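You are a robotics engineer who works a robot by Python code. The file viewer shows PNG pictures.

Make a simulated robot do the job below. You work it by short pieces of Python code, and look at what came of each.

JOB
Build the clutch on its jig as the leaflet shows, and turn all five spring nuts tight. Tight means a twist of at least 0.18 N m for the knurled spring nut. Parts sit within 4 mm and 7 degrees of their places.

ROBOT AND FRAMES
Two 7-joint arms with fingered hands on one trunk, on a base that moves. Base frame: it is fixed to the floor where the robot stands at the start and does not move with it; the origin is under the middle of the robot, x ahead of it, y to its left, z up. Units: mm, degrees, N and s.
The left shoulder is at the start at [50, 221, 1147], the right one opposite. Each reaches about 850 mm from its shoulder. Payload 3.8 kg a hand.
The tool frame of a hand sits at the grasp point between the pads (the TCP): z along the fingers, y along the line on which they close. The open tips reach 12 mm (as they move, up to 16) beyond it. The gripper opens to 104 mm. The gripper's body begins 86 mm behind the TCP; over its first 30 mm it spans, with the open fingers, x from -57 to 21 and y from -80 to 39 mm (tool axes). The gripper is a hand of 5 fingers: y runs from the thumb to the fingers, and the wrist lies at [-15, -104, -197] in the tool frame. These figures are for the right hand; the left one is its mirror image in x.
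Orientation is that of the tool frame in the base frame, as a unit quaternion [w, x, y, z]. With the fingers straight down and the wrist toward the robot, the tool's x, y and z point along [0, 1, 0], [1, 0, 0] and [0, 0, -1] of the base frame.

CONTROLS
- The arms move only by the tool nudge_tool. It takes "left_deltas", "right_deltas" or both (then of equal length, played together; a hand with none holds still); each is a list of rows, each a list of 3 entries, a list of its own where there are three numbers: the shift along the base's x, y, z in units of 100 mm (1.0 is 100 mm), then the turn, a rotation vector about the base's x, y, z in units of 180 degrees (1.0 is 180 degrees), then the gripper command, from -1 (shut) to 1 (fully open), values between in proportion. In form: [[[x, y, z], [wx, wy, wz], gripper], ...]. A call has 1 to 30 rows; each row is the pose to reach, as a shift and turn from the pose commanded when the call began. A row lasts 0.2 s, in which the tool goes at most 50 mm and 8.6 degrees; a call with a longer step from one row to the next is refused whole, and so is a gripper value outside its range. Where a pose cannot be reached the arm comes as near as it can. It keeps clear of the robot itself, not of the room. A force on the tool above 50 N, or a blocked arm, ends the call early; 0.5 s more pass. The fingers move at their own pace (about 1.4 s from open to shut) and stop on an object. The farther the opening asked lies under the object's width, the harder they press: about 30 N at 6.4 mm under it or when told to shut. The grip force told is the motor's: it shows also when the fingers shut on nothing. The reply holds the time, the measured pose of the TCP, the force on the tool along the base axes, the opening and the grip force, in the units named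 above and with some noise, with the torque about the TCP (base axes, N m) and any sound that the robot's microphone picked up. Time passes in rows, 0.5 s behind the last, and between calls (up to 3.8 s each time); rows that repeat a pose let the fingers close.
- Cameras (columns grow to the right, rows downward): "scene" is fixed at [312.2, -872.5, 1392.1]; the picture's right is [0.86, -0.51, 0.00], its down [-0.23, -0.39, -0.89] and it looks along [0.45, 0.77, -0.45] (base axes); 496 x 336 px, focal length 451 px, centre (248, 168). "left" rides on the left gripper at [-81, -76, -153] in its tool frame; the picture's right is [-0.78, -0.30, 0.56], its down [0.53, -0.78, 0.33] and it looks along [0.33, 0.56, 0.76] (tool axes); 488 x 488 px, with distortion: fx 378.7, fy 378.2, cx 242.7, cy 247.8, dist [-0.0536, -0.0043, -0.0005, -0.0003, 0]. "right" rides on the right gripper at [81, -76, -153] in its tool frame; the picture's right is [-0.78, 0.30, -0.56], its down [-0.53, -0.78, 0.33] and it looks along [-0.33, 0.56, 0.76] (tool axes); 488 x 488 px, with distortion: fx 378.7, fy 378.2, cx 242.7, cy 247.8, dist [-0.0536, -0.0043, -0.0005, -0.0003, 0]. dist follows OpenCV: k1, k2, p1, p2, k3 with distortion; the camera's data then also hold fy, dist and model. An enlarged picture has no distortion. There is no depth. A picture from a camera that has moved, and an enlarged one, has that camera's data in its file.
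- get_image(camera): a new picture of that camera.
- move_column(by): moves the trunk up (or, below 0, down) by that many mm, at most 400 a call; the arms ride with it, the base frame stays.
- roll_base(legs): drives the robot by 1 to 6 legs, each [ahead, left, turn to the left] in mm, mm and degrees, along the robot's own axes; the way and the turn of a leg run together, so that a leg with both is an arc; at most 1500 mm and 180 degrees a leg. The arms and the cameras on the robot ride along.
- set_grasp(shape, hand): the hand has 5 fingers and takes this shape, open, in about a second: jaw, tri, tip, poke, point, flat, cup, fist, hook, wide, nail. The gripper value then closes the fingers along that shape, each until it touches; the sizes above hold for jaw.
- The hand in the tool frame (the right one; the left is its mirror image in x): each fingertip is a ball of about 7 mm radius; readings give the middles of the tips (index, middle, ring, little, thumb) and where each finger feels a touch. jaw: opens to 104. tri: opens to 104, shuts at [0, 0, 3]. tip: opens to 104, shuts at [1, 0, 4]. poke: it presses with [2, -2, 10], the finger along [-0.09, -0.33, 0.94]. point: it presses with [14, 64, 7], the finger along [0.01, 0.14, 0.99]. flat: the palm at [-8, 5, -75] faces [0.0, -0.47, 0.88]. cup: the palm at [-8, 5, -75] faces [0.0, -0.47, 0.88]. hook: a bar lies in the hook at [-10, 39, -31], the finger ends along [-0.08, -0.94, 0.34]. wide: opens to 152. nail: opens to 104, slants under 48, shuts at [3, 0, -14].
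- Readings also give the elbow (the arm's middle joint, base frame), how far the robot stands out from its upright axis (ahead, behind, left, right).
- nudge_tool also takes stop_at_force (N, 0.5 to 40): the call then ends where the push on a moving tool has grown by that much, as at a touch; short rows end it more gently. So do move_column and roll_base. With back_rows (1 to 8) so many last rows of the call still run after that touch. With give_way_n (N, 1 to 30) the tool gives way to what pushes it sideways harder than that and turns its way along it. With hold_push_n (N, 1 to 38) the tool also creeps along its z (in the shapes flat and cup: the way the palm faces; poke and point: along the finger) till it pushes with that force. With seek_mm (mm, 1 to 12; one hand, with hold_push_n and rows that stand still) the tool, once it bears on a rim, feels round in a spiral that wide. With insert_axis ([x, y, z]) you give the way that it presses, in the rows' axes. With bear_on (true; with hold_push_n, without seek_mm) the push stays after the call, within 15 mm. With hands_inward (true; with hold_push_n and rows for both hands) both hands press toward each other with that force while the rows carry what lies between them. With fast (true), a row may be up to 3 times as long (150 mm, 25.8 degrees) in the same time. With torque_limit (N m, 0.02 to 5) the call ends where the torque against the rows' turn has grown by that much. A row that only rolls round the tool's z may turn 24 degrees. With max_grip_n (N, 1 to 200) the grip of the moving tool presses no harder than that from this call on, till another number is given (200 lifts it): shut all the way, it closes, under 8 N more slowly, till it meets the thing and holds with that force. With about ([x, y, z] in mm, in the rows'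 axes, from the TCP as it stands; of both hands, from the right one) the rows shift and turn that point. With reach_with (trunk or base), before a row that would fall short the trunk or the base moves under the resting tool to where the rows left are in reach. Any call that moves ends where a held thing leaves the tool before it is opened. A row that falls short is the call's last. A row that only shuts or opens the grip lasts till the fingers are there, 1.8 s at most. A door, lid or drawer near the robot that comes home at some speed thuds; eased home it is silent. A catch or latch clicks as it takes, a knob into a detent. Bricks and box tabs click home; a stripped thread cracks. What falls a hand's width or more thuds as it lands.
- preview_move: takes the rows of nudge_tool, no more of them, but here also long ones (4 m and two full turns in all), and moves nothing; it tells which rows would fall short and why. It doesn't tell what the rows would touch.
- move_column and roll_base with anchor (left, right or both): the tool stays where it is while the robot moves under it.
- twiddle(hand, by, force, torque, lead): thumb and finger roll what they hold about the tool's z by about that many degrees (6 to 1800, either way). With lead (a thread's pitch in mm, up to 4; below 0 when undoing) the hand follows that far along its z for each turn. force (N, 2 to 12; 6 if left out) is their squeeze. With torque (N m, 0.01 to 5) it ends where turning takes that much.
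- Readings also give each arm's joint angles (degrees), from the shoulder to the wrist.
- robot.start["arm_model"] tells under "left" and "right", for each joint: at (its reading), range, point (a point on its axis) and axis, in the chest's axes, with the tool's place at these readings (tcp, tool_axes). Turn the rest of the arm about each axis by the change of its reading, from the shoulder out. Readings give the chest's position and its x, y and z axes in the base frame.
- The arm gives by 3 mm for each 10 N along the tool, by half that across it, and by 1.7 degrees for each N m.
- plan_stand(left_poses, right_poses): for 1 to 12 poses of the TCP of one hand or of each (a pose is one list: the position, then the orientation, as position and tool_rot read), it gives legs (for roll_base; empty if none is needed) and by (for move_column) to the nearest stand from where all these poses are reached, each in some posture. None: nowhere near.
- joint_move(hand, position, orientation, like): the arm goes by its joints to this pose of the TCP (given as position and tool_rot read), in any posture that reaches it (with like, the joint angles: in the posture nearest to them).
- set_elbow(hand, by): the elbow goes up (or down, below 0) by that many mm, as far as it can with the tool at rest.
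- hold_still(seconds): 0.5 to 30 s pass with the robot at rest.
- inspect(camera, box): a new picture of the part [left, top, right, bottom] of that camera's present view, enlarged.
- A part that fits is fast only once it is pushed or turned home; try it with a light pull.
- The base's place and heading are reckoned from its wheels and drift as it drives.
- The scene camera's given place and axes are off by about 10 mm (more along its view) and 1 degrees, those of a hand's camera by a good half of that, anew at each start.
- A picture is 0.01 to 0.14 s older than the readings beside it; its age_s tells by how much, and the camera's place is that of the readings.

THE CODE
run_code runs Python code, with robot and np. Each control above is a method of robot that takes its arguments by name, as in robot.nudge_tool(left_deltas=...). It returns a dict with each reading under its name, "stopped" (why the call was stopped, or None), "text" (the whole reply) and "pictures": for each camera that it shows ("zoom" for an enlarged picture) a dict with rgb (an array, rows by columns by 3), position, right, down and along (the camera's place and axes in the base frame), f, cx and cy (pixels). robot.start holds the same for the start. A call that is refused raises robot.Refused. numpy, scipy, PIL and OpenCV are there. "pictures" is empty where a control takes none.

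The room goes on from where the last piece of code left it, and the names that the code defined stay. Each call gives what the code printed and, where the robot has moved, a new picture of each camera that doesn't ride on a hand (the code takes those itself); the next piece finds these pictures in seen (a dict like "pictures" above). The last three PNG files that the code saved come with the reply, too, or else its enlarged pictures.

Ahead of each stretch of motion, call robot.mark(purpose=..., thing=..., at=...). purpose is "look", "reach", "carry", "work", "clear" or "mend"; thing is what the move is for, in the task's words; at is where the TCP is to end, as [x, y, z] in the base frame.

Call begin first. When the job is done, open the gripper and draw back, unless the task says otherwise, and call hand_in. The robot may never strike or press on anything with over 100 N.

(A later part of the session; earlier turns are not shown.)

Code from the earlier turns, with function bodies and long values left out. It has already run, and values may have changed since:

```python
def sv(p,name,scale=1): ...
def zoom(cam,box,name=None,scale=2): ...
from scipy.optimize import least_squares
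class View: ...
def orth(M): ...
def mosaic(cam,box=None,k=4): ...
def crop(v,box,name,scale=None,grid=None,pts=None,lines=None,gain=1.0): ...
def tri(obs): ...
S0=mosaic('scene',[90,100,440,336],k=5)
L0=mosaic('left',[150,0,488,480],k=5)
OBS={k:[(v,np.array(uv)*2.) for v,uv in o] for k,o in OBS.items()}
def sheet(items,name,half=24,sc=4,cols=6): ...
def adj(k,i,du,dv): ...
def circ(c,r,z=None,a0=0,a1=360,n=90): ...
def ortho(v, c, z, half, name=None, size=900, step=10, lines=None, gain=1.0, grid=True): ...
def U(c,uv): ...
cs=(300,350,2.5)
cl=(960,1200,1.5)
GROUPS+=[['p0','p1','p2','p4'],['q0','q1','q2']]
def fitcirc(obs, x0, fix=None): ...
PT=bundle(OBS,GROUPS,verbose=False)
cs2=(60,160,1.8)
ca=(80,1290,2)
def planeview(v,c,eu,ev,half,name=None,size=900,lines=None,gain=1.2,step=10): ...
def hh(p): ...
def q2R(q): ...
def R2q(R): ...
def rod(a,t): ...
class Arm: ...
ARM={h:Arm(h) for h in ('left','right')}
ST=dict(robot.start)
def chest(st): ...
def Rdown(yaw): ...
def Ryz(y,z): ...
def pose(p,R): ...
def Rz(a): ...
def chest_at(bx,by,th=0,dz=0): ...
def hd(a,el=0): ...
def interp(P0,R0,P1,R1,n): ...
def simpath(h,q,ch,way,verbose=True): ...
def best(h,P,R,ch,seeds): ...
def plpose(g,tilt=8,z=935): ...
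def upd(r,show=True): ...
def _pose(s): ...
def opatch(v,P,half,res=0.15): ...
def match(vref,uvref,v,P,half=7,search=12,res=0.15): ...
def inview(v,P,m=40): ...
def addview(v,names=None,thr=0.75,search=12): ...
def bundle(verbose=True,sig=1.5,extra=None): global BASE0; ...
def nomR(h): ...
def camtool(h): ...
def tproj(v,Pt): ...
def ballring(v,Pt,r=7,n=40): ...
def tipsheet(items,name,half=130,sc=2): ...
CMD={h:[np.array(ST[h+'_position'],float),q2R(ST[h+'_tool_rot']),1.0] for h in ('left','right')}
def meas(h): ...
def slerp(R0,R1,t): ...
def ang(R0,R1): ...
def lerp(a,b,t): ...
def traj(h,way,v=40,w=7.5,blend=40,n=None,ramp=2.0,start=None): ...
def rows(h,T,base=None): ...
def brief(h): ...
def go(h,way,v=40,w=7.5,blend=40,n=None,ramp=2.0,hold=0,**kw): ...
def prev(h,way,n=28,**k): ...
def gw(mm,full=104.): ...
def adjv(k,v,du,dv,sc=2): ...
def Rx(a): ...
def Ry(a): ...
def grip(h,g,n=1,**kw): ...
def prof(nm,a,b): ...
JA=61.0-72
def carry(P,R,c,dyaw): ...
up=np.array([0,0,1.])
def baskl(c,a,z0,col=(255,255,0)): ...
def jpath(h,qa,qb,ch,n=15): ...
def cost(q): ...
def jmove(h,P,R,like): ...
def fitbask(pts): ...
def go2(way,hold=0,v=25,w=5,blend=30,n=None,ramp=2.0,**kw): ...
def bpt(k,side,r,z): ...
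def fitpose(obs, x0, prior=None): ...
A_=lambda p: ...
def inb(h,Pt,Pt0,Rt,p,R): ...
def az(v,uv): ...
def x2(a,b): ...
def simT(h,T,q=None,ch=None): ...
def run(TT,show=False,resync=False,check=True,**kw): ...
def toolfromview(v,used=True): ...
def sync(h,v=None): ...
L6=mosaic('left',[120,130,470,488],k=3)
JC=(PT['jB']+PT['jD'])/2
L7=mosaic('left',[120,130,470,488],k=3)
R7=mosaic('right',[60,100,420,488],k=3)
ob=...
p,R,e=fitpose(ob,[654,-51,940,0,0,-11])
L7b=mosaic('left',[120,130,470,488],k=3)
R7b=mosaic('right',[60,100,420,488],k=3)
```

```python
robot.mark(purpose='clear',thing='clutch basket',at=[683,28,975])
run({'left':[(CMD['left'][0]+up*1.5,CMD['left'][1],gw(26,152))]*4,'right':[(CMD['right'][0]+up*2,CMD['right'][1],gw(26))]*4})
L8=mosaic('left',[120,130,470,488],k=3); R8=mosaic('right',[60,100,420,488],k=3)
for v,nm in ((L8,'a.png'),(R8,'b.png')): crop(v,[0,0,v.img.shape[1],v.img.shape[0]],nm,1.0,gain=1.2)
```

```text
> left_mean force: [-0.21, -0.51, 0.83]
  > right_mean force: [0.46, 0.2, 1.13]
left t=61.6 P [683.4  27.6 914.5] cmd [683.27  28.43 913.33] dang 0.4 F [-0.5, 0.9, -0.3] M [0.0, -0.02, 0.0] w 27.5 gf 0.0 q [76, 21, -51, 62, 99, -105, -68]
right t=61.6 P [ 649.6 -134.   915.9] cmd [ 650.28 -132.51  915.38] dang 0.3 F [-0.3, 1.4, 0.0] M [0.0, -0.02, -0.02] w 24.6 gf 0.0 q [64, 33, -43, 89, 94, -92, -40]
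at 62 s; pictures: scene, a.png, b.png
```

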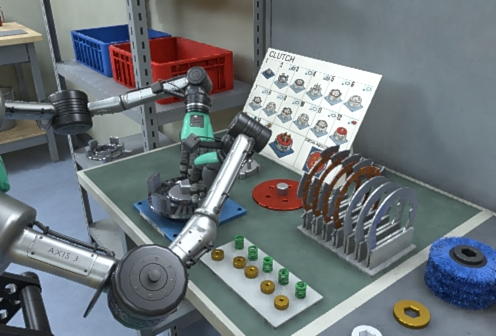

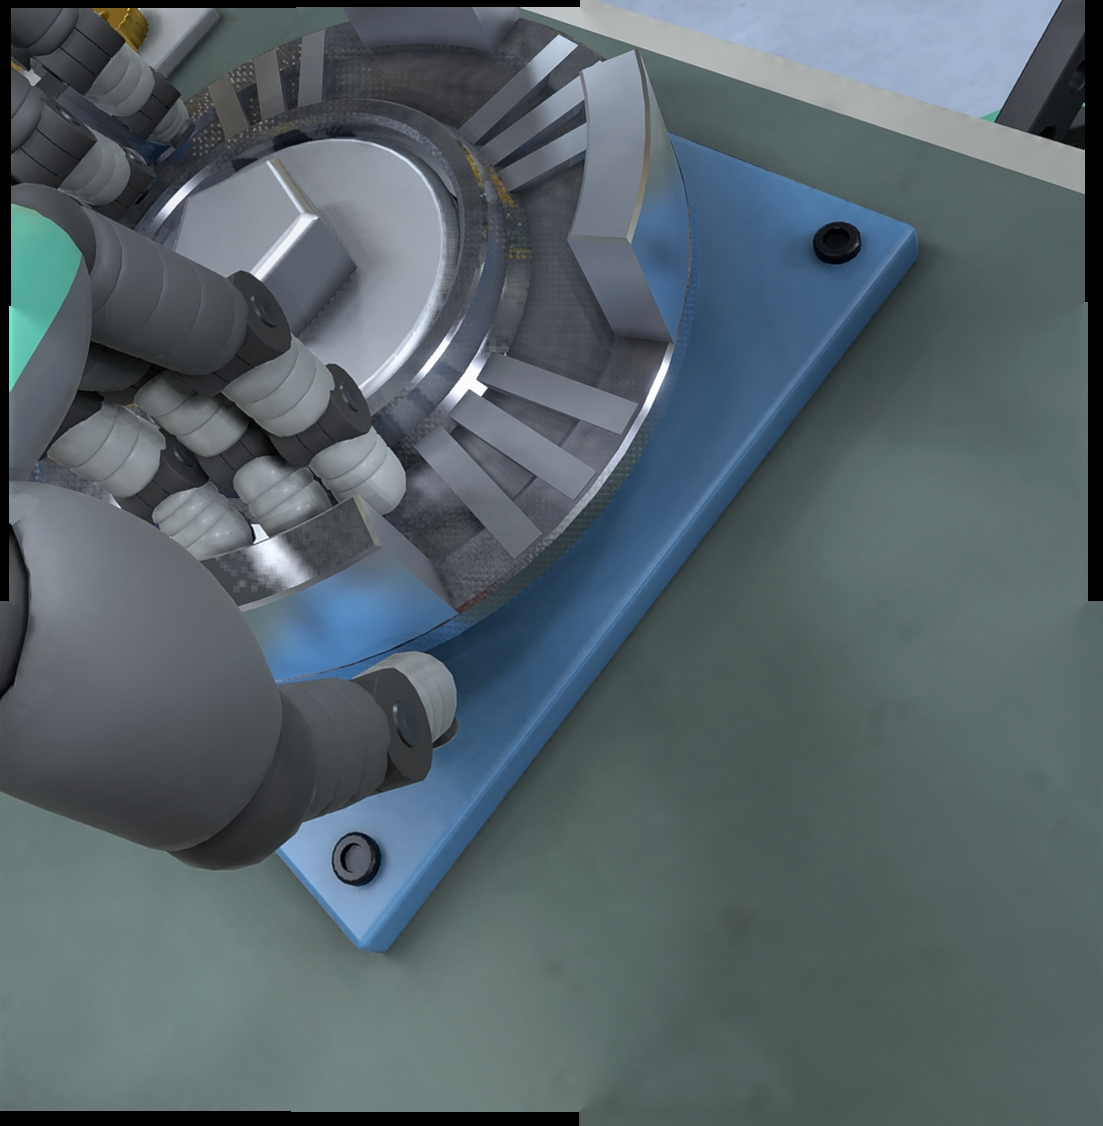

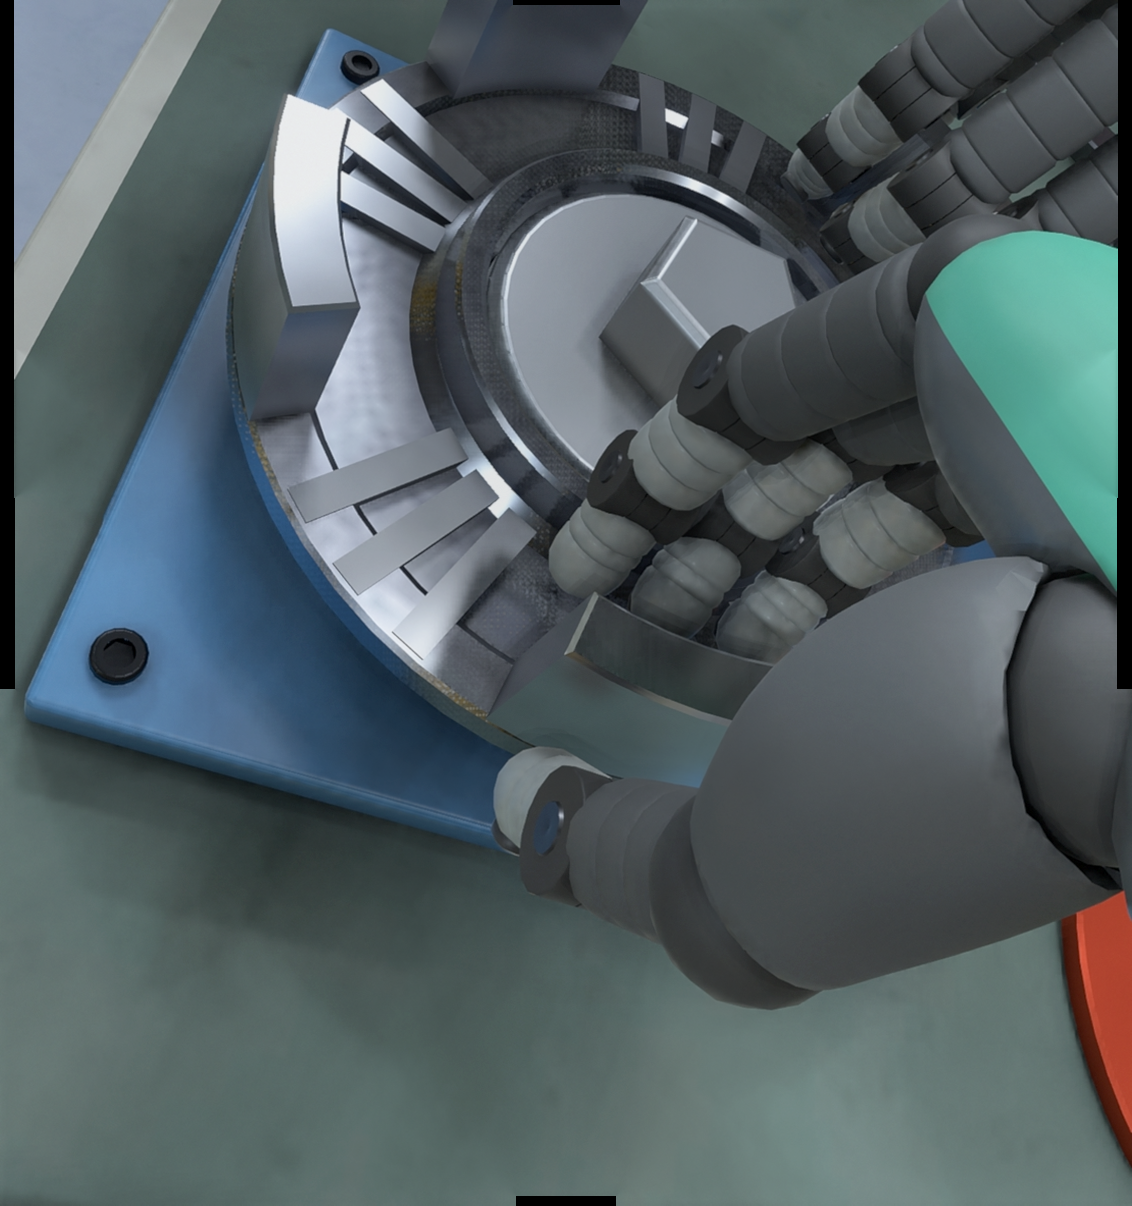

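```python
V=lambda *a:np.array(a,float)
OBS['jA'].append((L8,V(354,858))); OBS['jD']+=[(L8,V(836,241)),(R8,V(360,64))]; OBS['jC'].append((R8,V(119,654)))
OBS['p4']+=[(L8,V(319,217)),(R8,V(689,218))]; OBS['p0']+=[(L8,V(276,160)),(R8,V(640,281))]; OBS['q0'].append((R8,V(600,337)))
def square(P): 
    return np.r_[(P['jA']+P['jC']-P['jB']-P['jD'])[:2]/0.2,(np.linalg.norm(P['jA']-P['jB'])-np.linalg.norm(P['jA']-P['jD']))/0.2,(np.linalg.norm(P['jA']-P['jC'])-np.linalg.norm(P['jB']-P['jD']))/0.2]
bundle(verbose=False,extra=square)
for k in ['jA','jB','jC','jD','p0','p4','q0','bh0','t1']: print(k,PT[k],np.array([np.linalg.norm(v.proj(PT[k])-uv) for v,uv in OBS[k]]))
JC=(PT['jB']+PT['jD'])/2; print(JC, np.linalg.norm(PT['jA']-PT['jB']))
pp=np.array([PT[k] for k in('p0','p1','p2','p4')]); print(np.degrees(np.arctan2(*(pp-JC)[:,[1,0]].T))%72,np.linalg.norm((pp-JC)[:,:2],axis=1))
ob=[(L8,V(359,497),bpt(1,1,78,41.5)),(L8,V(380,546),bpt(1,1,89,41.5)),(L8,V(568,239),bpt(2,-1,78,41.5)),(L8,V(631,239),bpt(2,-1,89,41.5)),(L8,V(672,341),bpt(2,-1,89,7.5)),(L8,V(458,612),bpt(1,1,89,7.5)),(L8,V(636,50),bpt(2,1,89,41.5)),(L8,V(580,72),bpt(2,1,78,41.5)),
(R8,V(289,310),bpt(3,1,89,41.5)),(R8,V(359,306),bpt(3,1,78,41.5)),(R8,V(251,419),bpt(3,1,89,7.5)),(R8,V(287,95),bpt(3,-1,89,41.5)),(R8,V(350,116),bpt(3,-1,78,41.5)),(R8,V(594,594),bpt(4,-1,78,41.5)),(R8,V(565,655),bpt(4,-1,89,41.5)),(R8,V(487,716),bpt(4,-1,89,7.5))]
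p,R,e=fitpose(ob,[654,-51,885,0,0,-11]); print(p,R[:,2],np.degrees(np.arccos(R[2,2])),np.degrees(np.arctan2(R[1,0],R[0,0])),e)
print('seat top edge',fitcirc([(L0,U(cl,[(66,460),(540,54),(955,440),(480,868),(840,180),(150,700),(200,170),(830,748)])),(S0,U(cs,[(849,320),(450,550),(630,521),(790,440)]))],[647,-46,885,65]))
for v in (L6,L7,R7,L8,R8): print(v.cam,getattr(v,'d',None))
```

```text
scene [ 10.88  -2.48 -14.8    0.43  -0.     0.84] +- [2.19 1.77 1.94 0.09 0.12 0.09]
left [  2.8   -2.36 -12.43   0.36   0.03  -0.23] +- [0.62 0.67 0.72 0.1  0.11 0.09]
right [-1.43 -0.36  7.   -0.3  -0.48 -0.05] +- [0.75 0.72 0.74 0.14 0.14 0.09]
base [ 3.54 -1.82  0.06] cost 68.23118150612913
jA [726.33  41.3  862.58] [0.5  1.36 0.86 0.73 0.23 0.89 0.62 1.73]
jB [ 746.34 -123.89  862.62] [0.62 0.46 1.88 0.58 1.11]
jC [ 581.03 -143.89  862.61] [0.24 0.82 0.58]
jD [561.05  21.31 862.67] [0.46 2.91 0.79 0.58 0.92 1.03]
p0 [635.88 -59.78 921.57] [0.67 1.82 1.25 2.5 ]
p4 [640.24 -37.12 921.5 ] [0.7  1.24 1.62 3.58]
q0 [635.79 -59.54 902.54] [0.48 0.6  0.96]
bh0 [625.74  97.85 892.16] [1.39 0.3  1.45]
t1 [ 594.86 -225.69  854.38] [1.39 0.96]
[653.7  -51.29 862.65] 166.40109298800826
[61.49 60.88 60.49 61.53] [19.73 20.05 19.8  19.54]
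[652.61 -50.53 885.95] [ 0.01 -0.    1.  ] 0.4329163392181557 -11.26410505417896 [0.9  0.79 0.14 0.89 0.16 0.76 0.39 0.34 0.55 0.16 0.17 0.2  0.55 0.51 0.75 0.61]
seat top edge (array([653.81, -51.4 , 883.24,  67.82]), np.float64(0.7516025912721602))
left None
left [ 0.14  0.28 -0.17  0.06 -0.03  0.02]
right [ 0.2  -0.22 -0.06 -0.04 -0.04 -0.01]
left [-0.16 -0.18 -0.28 -0.01  0.03  0.  ]
right [-0.26  0.36  0.07  0.05  0.02  0.02]
at 62 s; pictures: none, as the robot has not moved
```

```python
BJ=p.copy(); BJA=-11.3
x,e=fitcirc([(L0,U(ca,[(121,520),(587,380),(320,738),(470,660),(250,215),(540,210)])),(S0,U(cs2,[(756,135),(920,190),(1086,115),(930,60)]))],[840,250,860,54]); print(x,e); RG=x
robot.mark(purpose='reach',thing='black ring',at=[776,252,862])
Pg=np.array([RG[0]-63.5,RG[1],0])
TL=traj('left',[(CMD['left'][0]+up*50,None,None),(Pg+[-20,-50,950],Rdown(-8),gw(34,152)),(Pg+up*900,Rdown(0),None)],v=30,blend=[18,40])
TR=traj('right',[(CMD['right'][0]+up*48,None,gw(32))],v=15)
w=simT('left',TL); print(w[:3],[ (ARM['left'].fk(q,chest(ST))[2][5].round()).tolist() for q in w[3][::3]])
run({'left':TL,'right':TR})
L9=mosaic('left',[100,60,430,400],k=4)
crop(L9,[0,0,L9.img.shape[1],L9.img.shape[0]],'a.png',0.75,gain=1.4,lines=[(circ(RG,54.5),(255,0,255)),(circ(RG,72.5),(255,0,255))])
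```

```text
[839.73 251.59 858.3   54.88] 0.5873062963689719
(np.float64(0.003486229034827472), np.float64(9.985479855217633), np.float64(8.016410439568341)) [[776.0, 116.0, 1104.0], [762.0, 148.0, 1149.0], [730.0, 195.0, 1152.0], [698.0, 224.0, 1153.0], [671.0, 235.0, 1152.0], [657.0, 234.0, 1148.0], [670.0, 263.0, 1102.0]]
left t=66.1 P [775.6 253.4 899.1] cmd [776.23 251.59 900.  ] dang 0.4 F [0.4, 0.2, 0.0] M [-0.02, -0.02, 0.01] w 33.4 gf 0.0 q [64, 56, -48, 94, 54, -70, 31]
right t=66.1 P [ 650.7 -131.8  964.9] cmd [ 650.28 -132.51  963.38] dang 0.4 F [0.2, -0.4, 0.7] M [-0.01, 0.02, 0.0] w 29.6 gf 0.1 q [70, 33, -42, 89, 98, -95, -36]
at 66 s; pictures: scene, a.png
```

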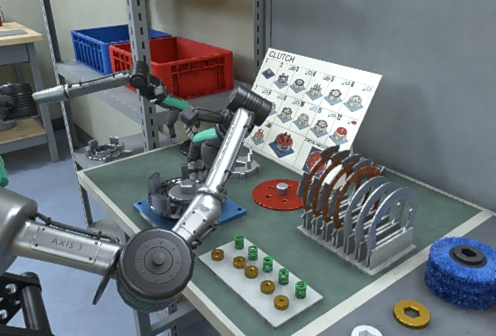

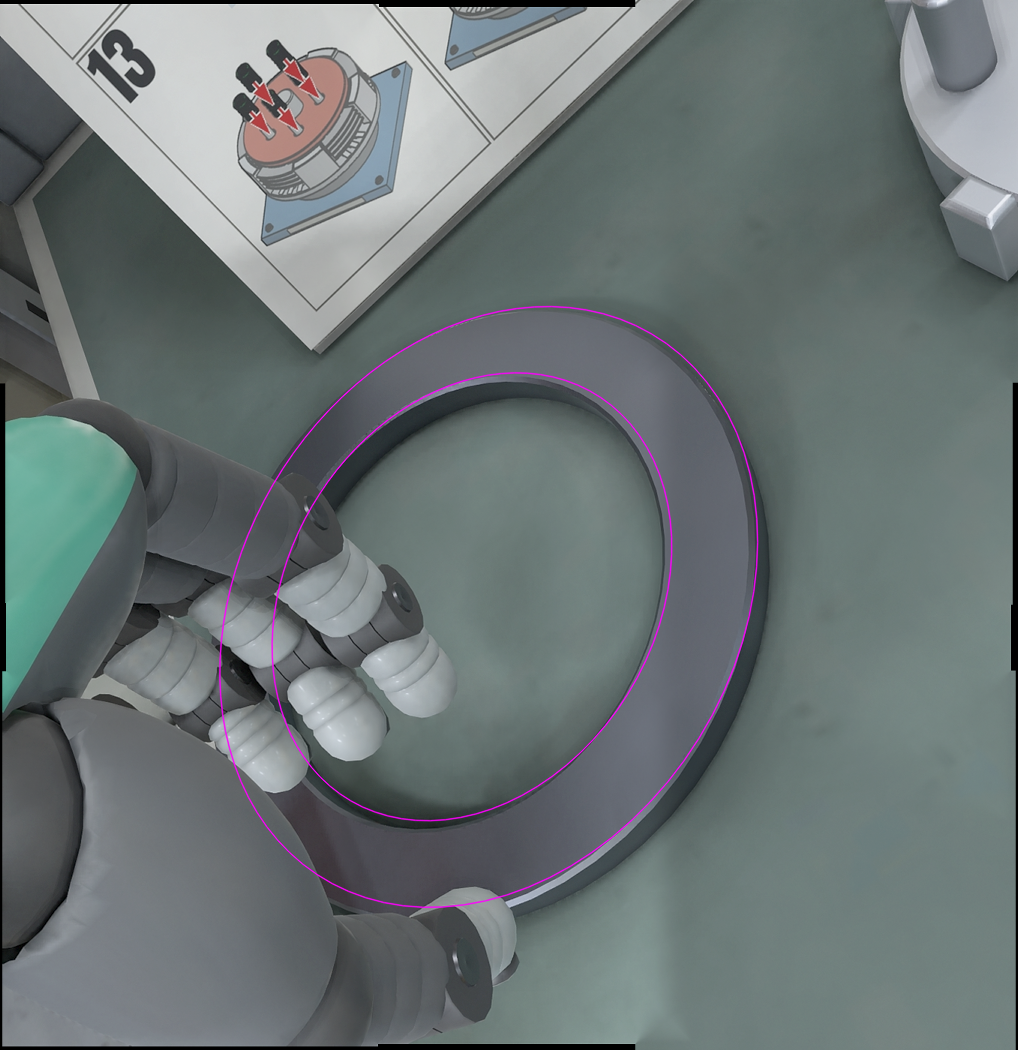

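```python
B_=lambda p:np.array(p,float)/0.75
xi,e=fitcirc([(L9,B_([(664,555),(600,740),(440,828),(520,381),(400,420)])),(S0,U(cs2,[(756,135),(920,190),(1086,115),(930,60)]))],[840,250,860,54]); print(xi,e)
print(fitcirc([(L9,B_([(520,397),(400,443),(590,410)]))],xi,fix=[0,1,3]))
print(fitcirc([(L9,B_([(757,555),(690,755),(550,893),(520,311),(380,360)]))],[xi[0],xi[1],xi[2],72],fix=[0,1,2]))
print(fitcirc([(L9,B_([(769,570),(700,770),(560,900)]))],[xi[0],xi[1],850,72.4],fix=[0,1,3]))
RG=xi; Pg=np.array([RG[0]-63.3,RG[1]-2,0])
Rg=Rdown(0)@Rx(-2.5)
r=go('left',[(Pg+up*868,Rg,None)],v=15)
r=go('left',[(Pg+up*855,None,None)],n=8,ramp=0.5,stop_at_force=1.5); print(ST['left_fingertips'])
```

```text
[839.16 253.89 857.56  54.57] 2.2275100798957013
(array([839.16, 253.89, 848.99,  54.57]), np.float64(0.13911520539991074))
(array([839.16, 253.89, 857.56,  74.09]), np.float64(1.3108800256362656))
(array([839.16, 253.89, 846.23,  72.4 ]), np.float64(1.0238209679817203))
left t=67.3 P [776.4 252.5 869.1] cmd [775.86 251.89 868.  ] dang 0.4 F [-0.2, -0.2, 0.7] M [-0.02, 0.0, 0.01] w 33.4 gf 0.0 q [60, 57, -49, 96, 49, -64, 33]
  > left_touch: [-, -, -, -, [-4.0, -28.3, 11.8]]
  > stopped in row 5 (left hand): the force on the tool changed by as much as was asked; the commanded pose now lies on the row's line, as far along as the tool got
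STOPPED: stopped in row 5 (left hand): the force on the tool changed by as much as was asked; the commanded pose now lies on the row's line, as far along as the tool got
left t=68.8 P [776.7 252.4 863.5] cmd [776.7 252.4 863.5] dang 0.0 F [0.9, 0.0, 1.1] M [0.03, 0.04, 0.04] w 34.2 gf 0.1 q [60, 57, -49, 95, 49, -64, 33]
[[-6.6, 22.7, 3.6], [11.0, 24.5, 4.3], [28.6, 23.4, 0.2], [42.8, 26.6, -12.0], [-0.1, -23.7, 2.4]]
at 69 s; pictures: scene
```

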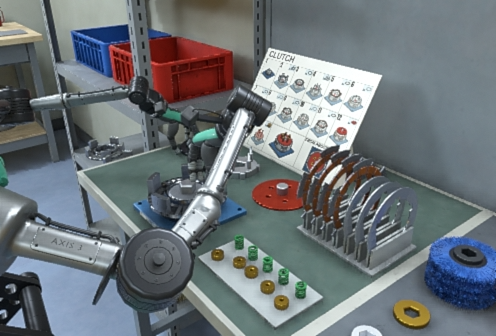

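```python
ZT=850.3
go('left',[(Pg+up*875,Rdown(0),None)],n=2,ramp=0.5)
def shape(h,s):
    r=robot.set_grasp(shape=s,hand=h); upd(r,False); CMD[h][2]=1.0; brief(h); print(ST[h+'_fingertips']); return r
shape('left','nail')
grip('left',gw(30),n=1); print(ST['left_fingertips'])
L9=mosaic('left',[60,150,400,488],k=3)
crop(L9,[0,0,L9.img.shape[1],L9.img.shape[0]],'a.png',0.9,gain=1.4,lines=[(circ(RG,54.5),(255,0,255)),(circ(RG,72.5),(255,0,255))])
zoom('scene',[150,95,230,160],'b.png')
```

```text
left t=69.7 P [774.9 251.3 876.1] cmd [775.86 251.89 875.  ] dang 0.4 F [-0.1, 1.0, 0.6] M [0.01, -0.01, -0.01] w 34.6 gf 0.0 q [62, 56, -48, 94, 52, -67, 31]
left t=70.6 P [775.3 250.9 876.2] cmd [775.86 251.89 875.  ] dang 0.4 F [0.3, -0.3, 0.1] M [-0.01, 0.01, -0.02] w 95.2 gf 0.1 q [62, 56, -49, 94, 52, -67, 31]
[[0.2, 55.3, 3.4], [9.3, -3.3, -44.0], [24.9, -7.6, -50.1], [35.5, -8.8, -56.3], [-0.3, -60.0, 2.4]]
  > left_mean force: [-0.09, -0.05, -0.12]
left t=73.1 P [775.3 251.  876.1] cmd [775.86 251.89 875.  ] dang 0.4 F [-0.1, -1.2, -0.4] M [-0.01, -0.02, 0.01] w 30.6 gf 0.2 q [62, 56, -49, 94, 52, -67, 31]
[[-1.8, 22.1, -13.4], [8.6, -3.9, -47.5], [25.1, -6.3, -55.5], [36.6, -8.1, -61.4], [-1.9, -21.9, -15.2]]
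at 73 s; pictures: scene, a.png, b.png
```

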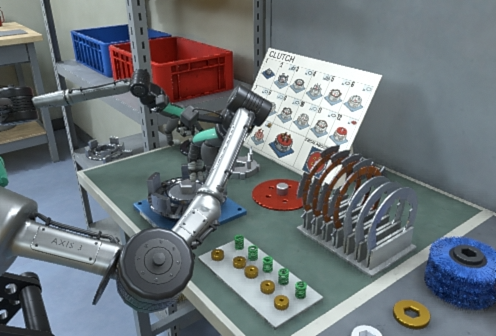

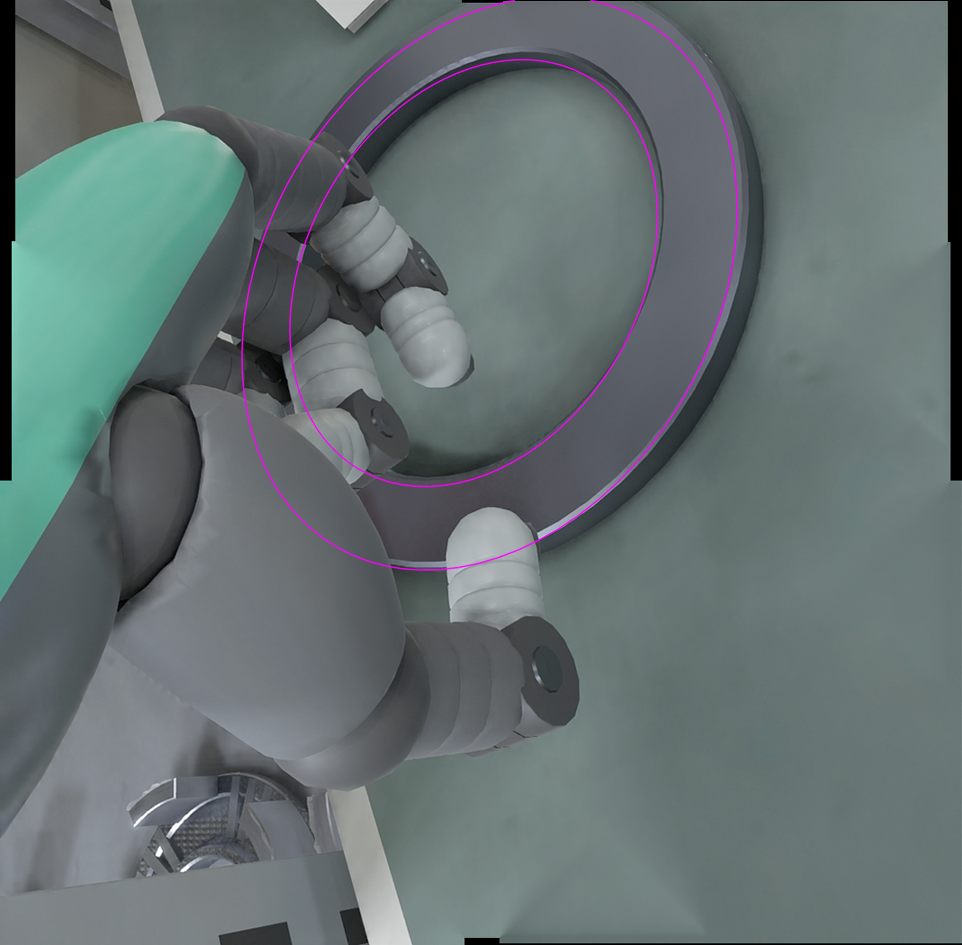

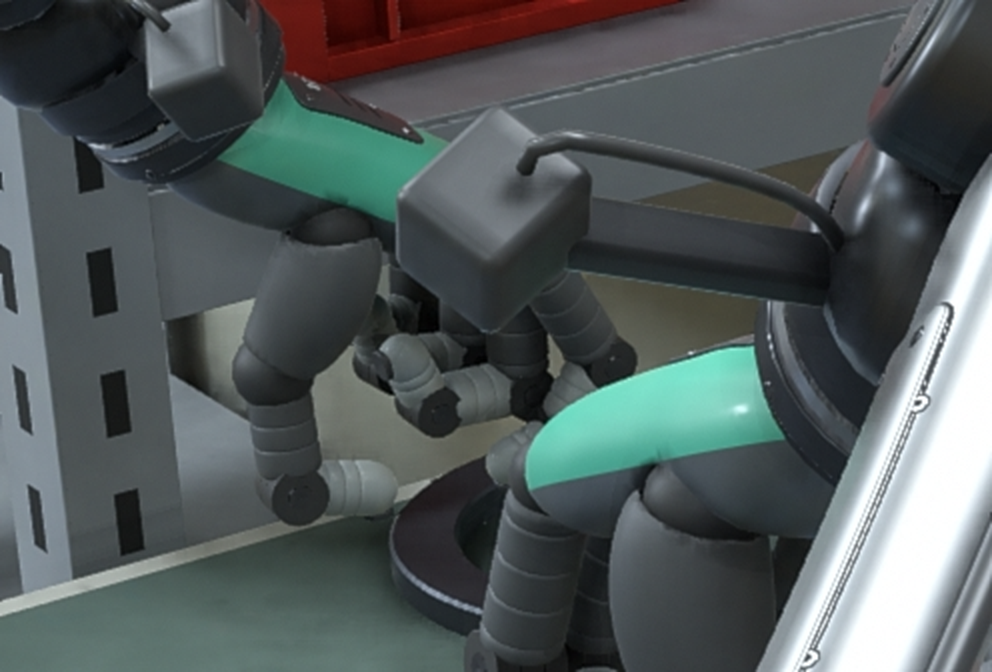

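```python
Pg=np.array([RG[0]-63.0,RG[1]-0.5,0])
go('left',[(Pg+up*853,None,None)],v=10)
r=go('left',[(Pg+up*840,None,None)],n=8,ramp=0.5,stop_at_force=2.5); print(ST['left_fingertips'])
```

```text
left t=74.5 P [775.6 252.7 852.1] cmd [776.16 253.39 853.  ] dang 0.4 F [-0.3, -0.1, -0.2] M [-0.03, 0.04, -0.03] w 31.0 gf 0.1 q [60, 56, -49, 93, 51, -64, 31]
  > left_touch: [[-6.5, 18.1, -6.8], -, -, -, -]
  > stopped in row 8 (left hand): the force on the tool changed by as much as was asked; the commanded pose now lies on the row's line, as far along as the tool got
STOPPED: stopped in row 8 (left hand): the force on the tool changed by as much as was asked; the commanded pose now lies on the row's line, as far along as the tool got
left t=76.7 P [776.5 252.4 842.4] cmd [776.5 252.4 842.4] dang 0.0 F [0.9, 0.5, 2.4] M [0.02, -0.07, 0.0] w 29.8 gf 0.0 q [59, 55, -49, 92, 50, -63, 31]
[[-2.1, 22.3, -14.8], [8.6, -3.9, -47.5], [25.1, -6.3, -55.5], [36.6, -8.1, -61.4], [-1.1, -23.1, -14.1]]
at 77 s; pictures: scene
```

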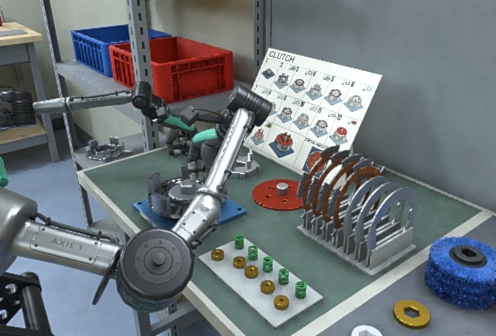

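```python
ZT=849.5
r=grip('left',-1,n=5,hold_push_n=3,max_grip_n=20,resync=True); print(ST['left_fingertips'])
L9=mosaic('left',[60,150,400,488],k=3)
crop(L9,[0,0,L9.img.shape[1],L9.img.shape[0]],'a.png',0.9,gain=1.4,lines=[(circ(RG,54.5),(255,0,255)),(circ(RG,72.5),(255,0,255))])
zoom('scene',[150,110,230,175],'b.png')
```

```text
> left_mean force: [0.46, 1.49, 3.59]
  > left_touch: [[-2.4, 9.6, -8.3], -, -, -, [-0.1, -10.2, -10.9]]
left t=79.1 P [776.2 253.8 843.8] cmd [776.2 253.8 843.8] dang 0.0 F [0.0, 0.3, 3.6] M [0.01, -0.02, 0.05] w 12.8 gf 20.0 q [59, 55, -49, 92, 50, -63, 31]
[[-3.0, 12.7, -12.6], [8.4, -3.4, -57.7], [25.1, -5.6, -64.2], [37.1, -5.6, -70.1], [-3.1, -16.7, -14.5]]
at 79 s; pictures: scene, a.png, b.png
```

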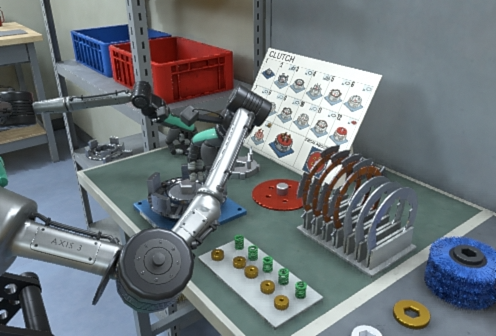

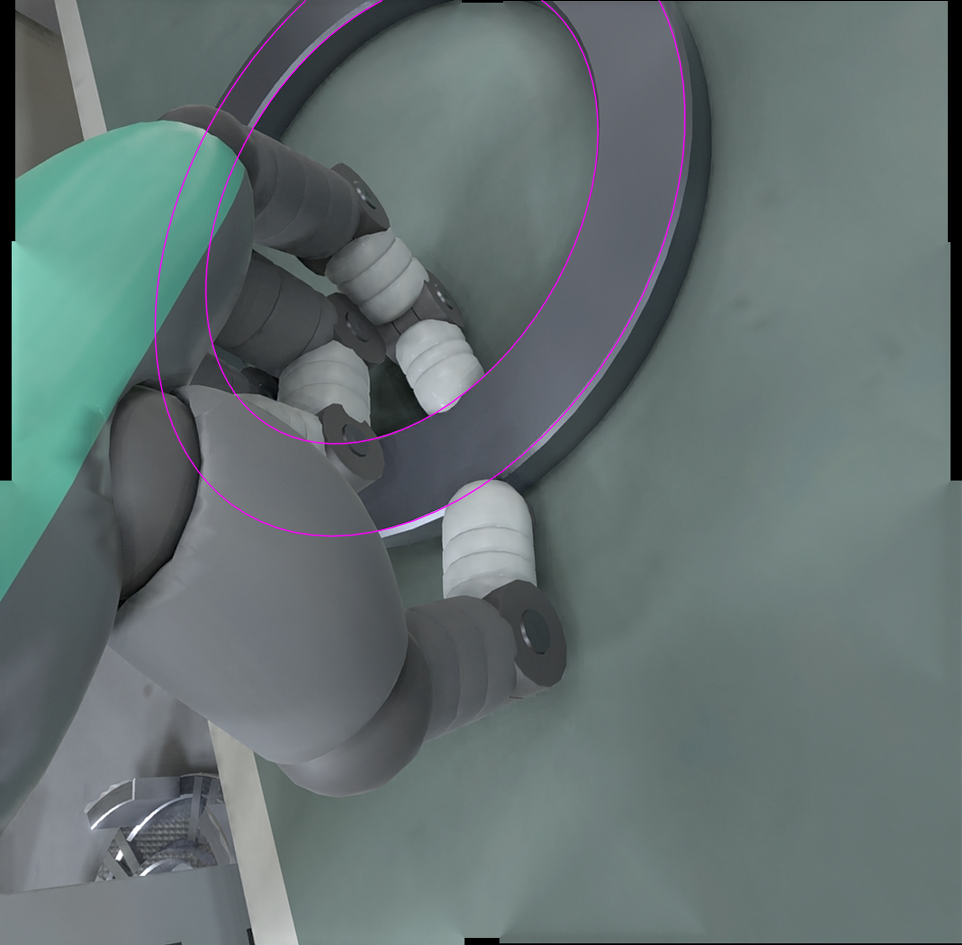

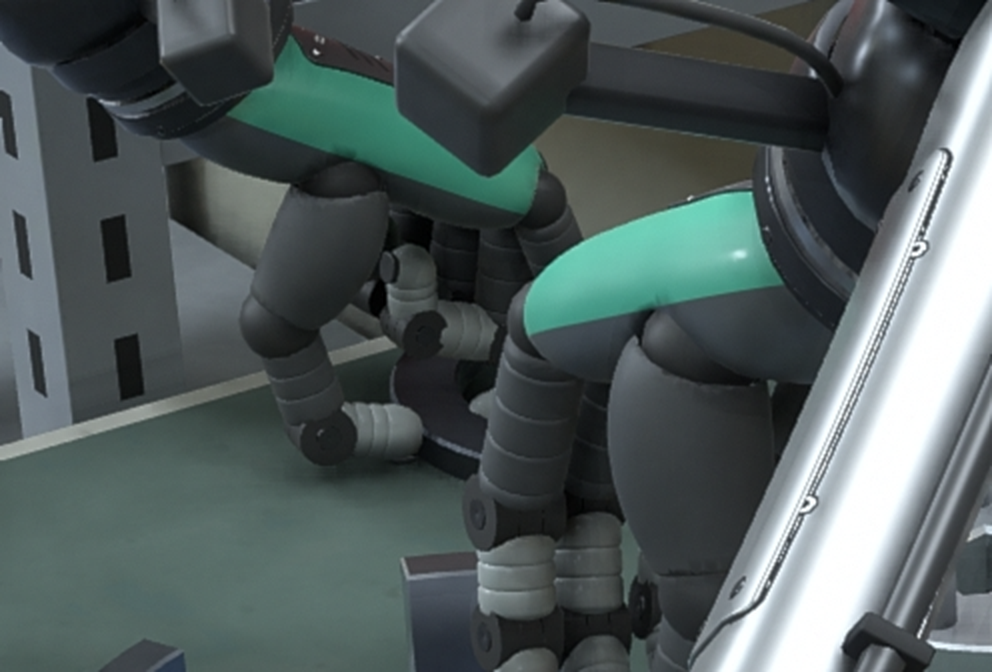

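```python
shape('right','nail')
robot.mark(purpose='carry',thing='black ring',at=[624,251,846])
Cr0=np.array([RG[0],RG[1],0.]); Cr1=np.array([650,194,0.])
relP=CMD['left'][0]-Cr0; relR=CMD['left'][1]
T=traj('left',[(Cr0+[-25,0,1.5],None,None),(Cr0+[-110,-20,1.5],Rz(-15),None),(Cr1+up*1.0,Rz(-65),None)],v=18,w=5,blend=40,start=[Cr0,np.eye(3),-1.])
TL=[(P+R@relP,R@relR,g) for P,R,g in T]
aR=285; PR=Cr1+hd(aR)*63.3
TR=traj('right',[(PR+[0,-60,965],Rdown(aR-180),gw(30)),(PR+up*900,None,None)],n=len(TL),blend=30)
print(len(TL),min(np.linalg.norm(a[0]-b[0]) for a,b in zip(TL,TR)))
run({'left':TL,'right':TR},max_grip_n=28)
print(ST['left_fingertips'],ST['right_fingertips'])
L9=mosaic('left',[60,60,400,400],k=3); R9=mosaic('right',[60,60,420,420],k=3)
for v,nm in ((L9,'a.png'),(R9,'b.png')): crop(v,[0,0,v.img.shape[1],v.img.shape[0]],nm,0.9,gain=1.4,lines=[(circ(Cr1,54.5,858),(255,0,255)),(circ(Cr1,72.5,858),(255,0,255))])
```

```text
right t=80.0 P [ 650.4 -131.9  964.8] cmd [ 650.28 -132.51  963.38] dang 0.4 F [-0.1, -0.4, -0.7] M [-0.01, 0.01, -0.02] w 95.3 gf 0.1 q [70, 33, -42, 89, 98, -95, -36]
[[0.0, 55.1, 3.0], [-8.7, -3.7, -43.2], [-24.9, -7.3, -51.7], [-35.4, -8.1, -55.5], [0.3, -58.0, 2.2]]
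18 137.3551165632719
  > left_touch: [[-3.6, 9.5, -11.4], -, -, -, [-4.2, -10.2, -14.2]]
left t=84.8 P [625.6 250.1 843.8] cmd [623.31 251.03 844.8 ] dang 0.5 F [2.3, 3.2, 2.3] M [-0.16, -0.03, 0.16] w 11.4 gf 28.4 q [45, 78, -43, 105, 106, -60, -50]
right t=84.8 P [666.8 134.2 901.3] cmd [666.38 132.86 900.  ] dang 0.3 F [0.2, -0.9, -0.3] M [0.0, -0.01, -0.01] w 30.0 gf 0.0 q [86, -5, -71, 55, 95, -74, -51]
[[-3.4, 11.5, -13.3], [8.4, -3.4, -57.7], [24.9, -3.8, -65.5], [37.3, -6.3, -70.9], [-4.9, -15.4, -15.7]] [[1.6, 22.1, -14.1], [-8.8, -3.8, -47.2], [-25.4, -7.2, -54.7], [-35.8, -7.5, -62.1], [2.0, -23.0, -14.7]]
at 85 s; pictures: scene, a.png, b.png
```

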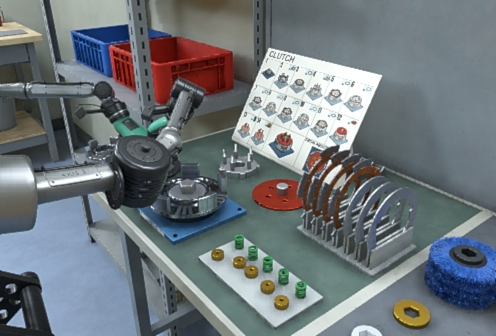

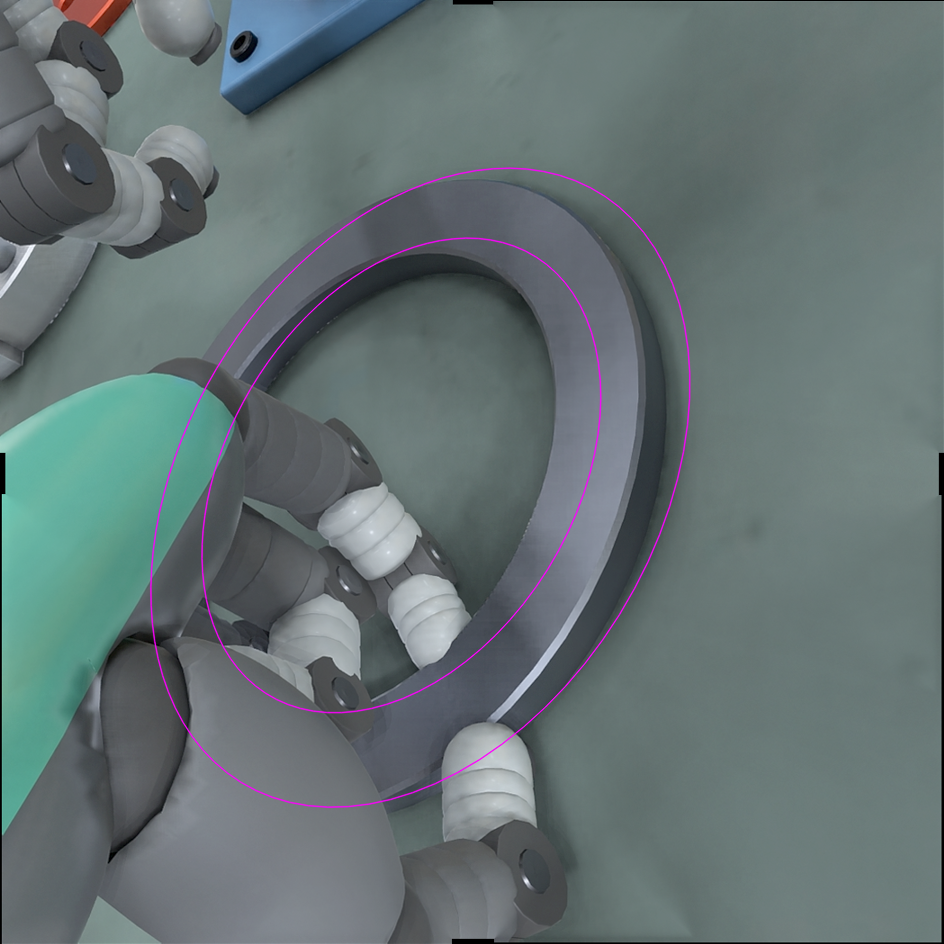

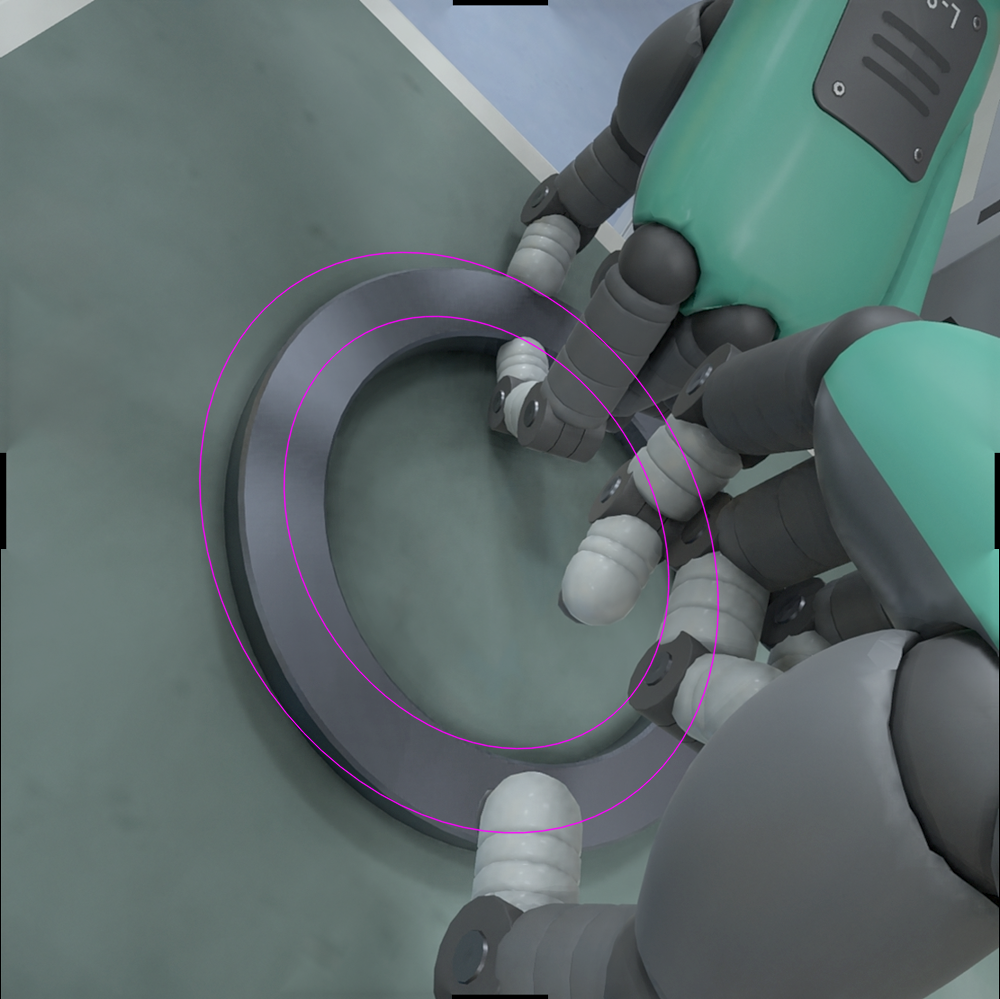

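```python
def fitring(obs,x0,wt=0.0):
    # obs: [(view, pixels, radius, height in the part)]; x = centre, slopes of the normal
    def f(x):
        n=np.array([x[3],x[4],1.]); n/=np.linalg.norm(n); r=[]
        for v,uv,rad,h in obs:
            c=x[:3]+n*h; P=v.onplane(np.array(uv,float),c,n); r.append(np.linalg.norm(P-c,axis=1)-rad)
        return np.r_[np.concatenate(r),wt*x[3:5]]
    s=least_squares(f,np.array(x0,float),loss='soft_l1',f_scale=0.4); return s.x,f(s.x)
C_=lambda p:np.array(p,float)/0.9
x,e=fitring([(L9,C_([(555,400),(530,520),(440,254),(330,293),(520,295),(480,610)]),54.8,0),(R9,C_([(325,500),(370,670),(540,765),(440,336),(350,400),(630,735)]),54.8,0),
(L9,C_([(470,180),(300,255),(643,390),(560,645),(600,238)]),73.3,-0.8),(R9,C_([(440,269),(244,500),(320,735),(300,330)]),73.3,-0.8)],[658,195,858,0,0]); print(x,e)
for h,v in (('left',L9),):
    print(h,[inb(h,t,*toolfromview(v),x[:3],np.eye(3)).round(1).tolist() for t in np.array(ST[h+'_fingertips'])[[0,4]]])
Pl=toolfromview(L9); pin=Pl[0]+Pl[1]@np.array([-4,-1,-14.5]); print('left pinch',pin,np.degrees(np.arctan2(*(pin-x[:3])[[1,0]])))
```

```text
[658.94 196.05 858.6    0.04   0.01] [ 0.54 -0.03 -0.55 -1.69 -0.15 -0.38 -0.49  1.49 -1.01 -0.01 -0.05 -1.14  0.34  0.83  0.4  -0.22  0.81 -0.14 -1.27  0.11 -0.58  0.    0.  ]
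left [[51.6, -16.3, -2.2], [78.3, -19.4, 0.2]]
left pinch [621.52 247.87 857.58] 125.82950404270323
at 85 s; pictures: none, as the robot has not moved
```

```python
for nm,a,b in (('idx DIP',(180,193),(617,490)),('idx PIP',(80,163),(700,380)),('th DIP',(93,55),(472,955))):
    P,e=tri([(L9,C_(a)),(R9,C_(b))]); Pt,Rt=toolfromview(R9); print(nm,(P-Pt)@Rt,e)
sync('left',L9)
Cr0=np.array([x[0],x[1],0.]); Cr1=np.array([636,190,0.])
relP=CMD['left'][0]-Cr0; relR=CMD['left'][1]
T=traj('left',[(Cr1+up*0.7,Rz(-15),None)],v=10,w=3,start=[Cr0,np.eye(3),-1.])
run({'left':[(P+R@relP,R@relR,g) for P,R,g in T]})
L9=mosaic('left',[60,60,400,400],k=3); R9=mosaic('right',[60,60,420,420],k=3)
for v,nm in ((L9,'a.png'),(R9,'b.png')): crop(v,[0,0,v.img.shape[1],v.img.shape[0]],nm,0.9,gain=1.4,lines=[(circ(Cr1,54.8,858.5),(255,0,255)),(circ(Cr1,73.3,858),(255,0,255))])
print(ST['left_fingertips'])
```

```text
idx DIP [  7.83  38.56 -18.64] [0.98 0.98]
idx PIP [ 10.38  51.4  -39.67] [0.52 0.52]
th DIP [-13.46 -35.93  -9.18] [13.05 13.05]
sync left [[ 2.29 -0.93 -1.  ]
 [ 2.21 -2.41 -1.73]]
  > left_touch: [[-3.3, 8.8, -12.0], -, -, -, [-3.1, -10.5, -14.3]]
left t=86.5 P [614.1 249.5 844.2] cmd [617.56 250.14 844.13] dang 0.1 F [2.2, 0.3, -2.4] M [-0.08, -0.04, 0.17] w 11.3 gf 28.3 q [47, 74, -42, 100, 110, -71, -65]
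[[-2.2, 12.7, -12.7], [8.4, -3.4, -57.7], [24.9, -3.8, -65.5], [37.3, -6.3, -70.9], [-3.0, -15.1, -15.1]]
at 87 s; pictures: scene, a.png, b.png
```

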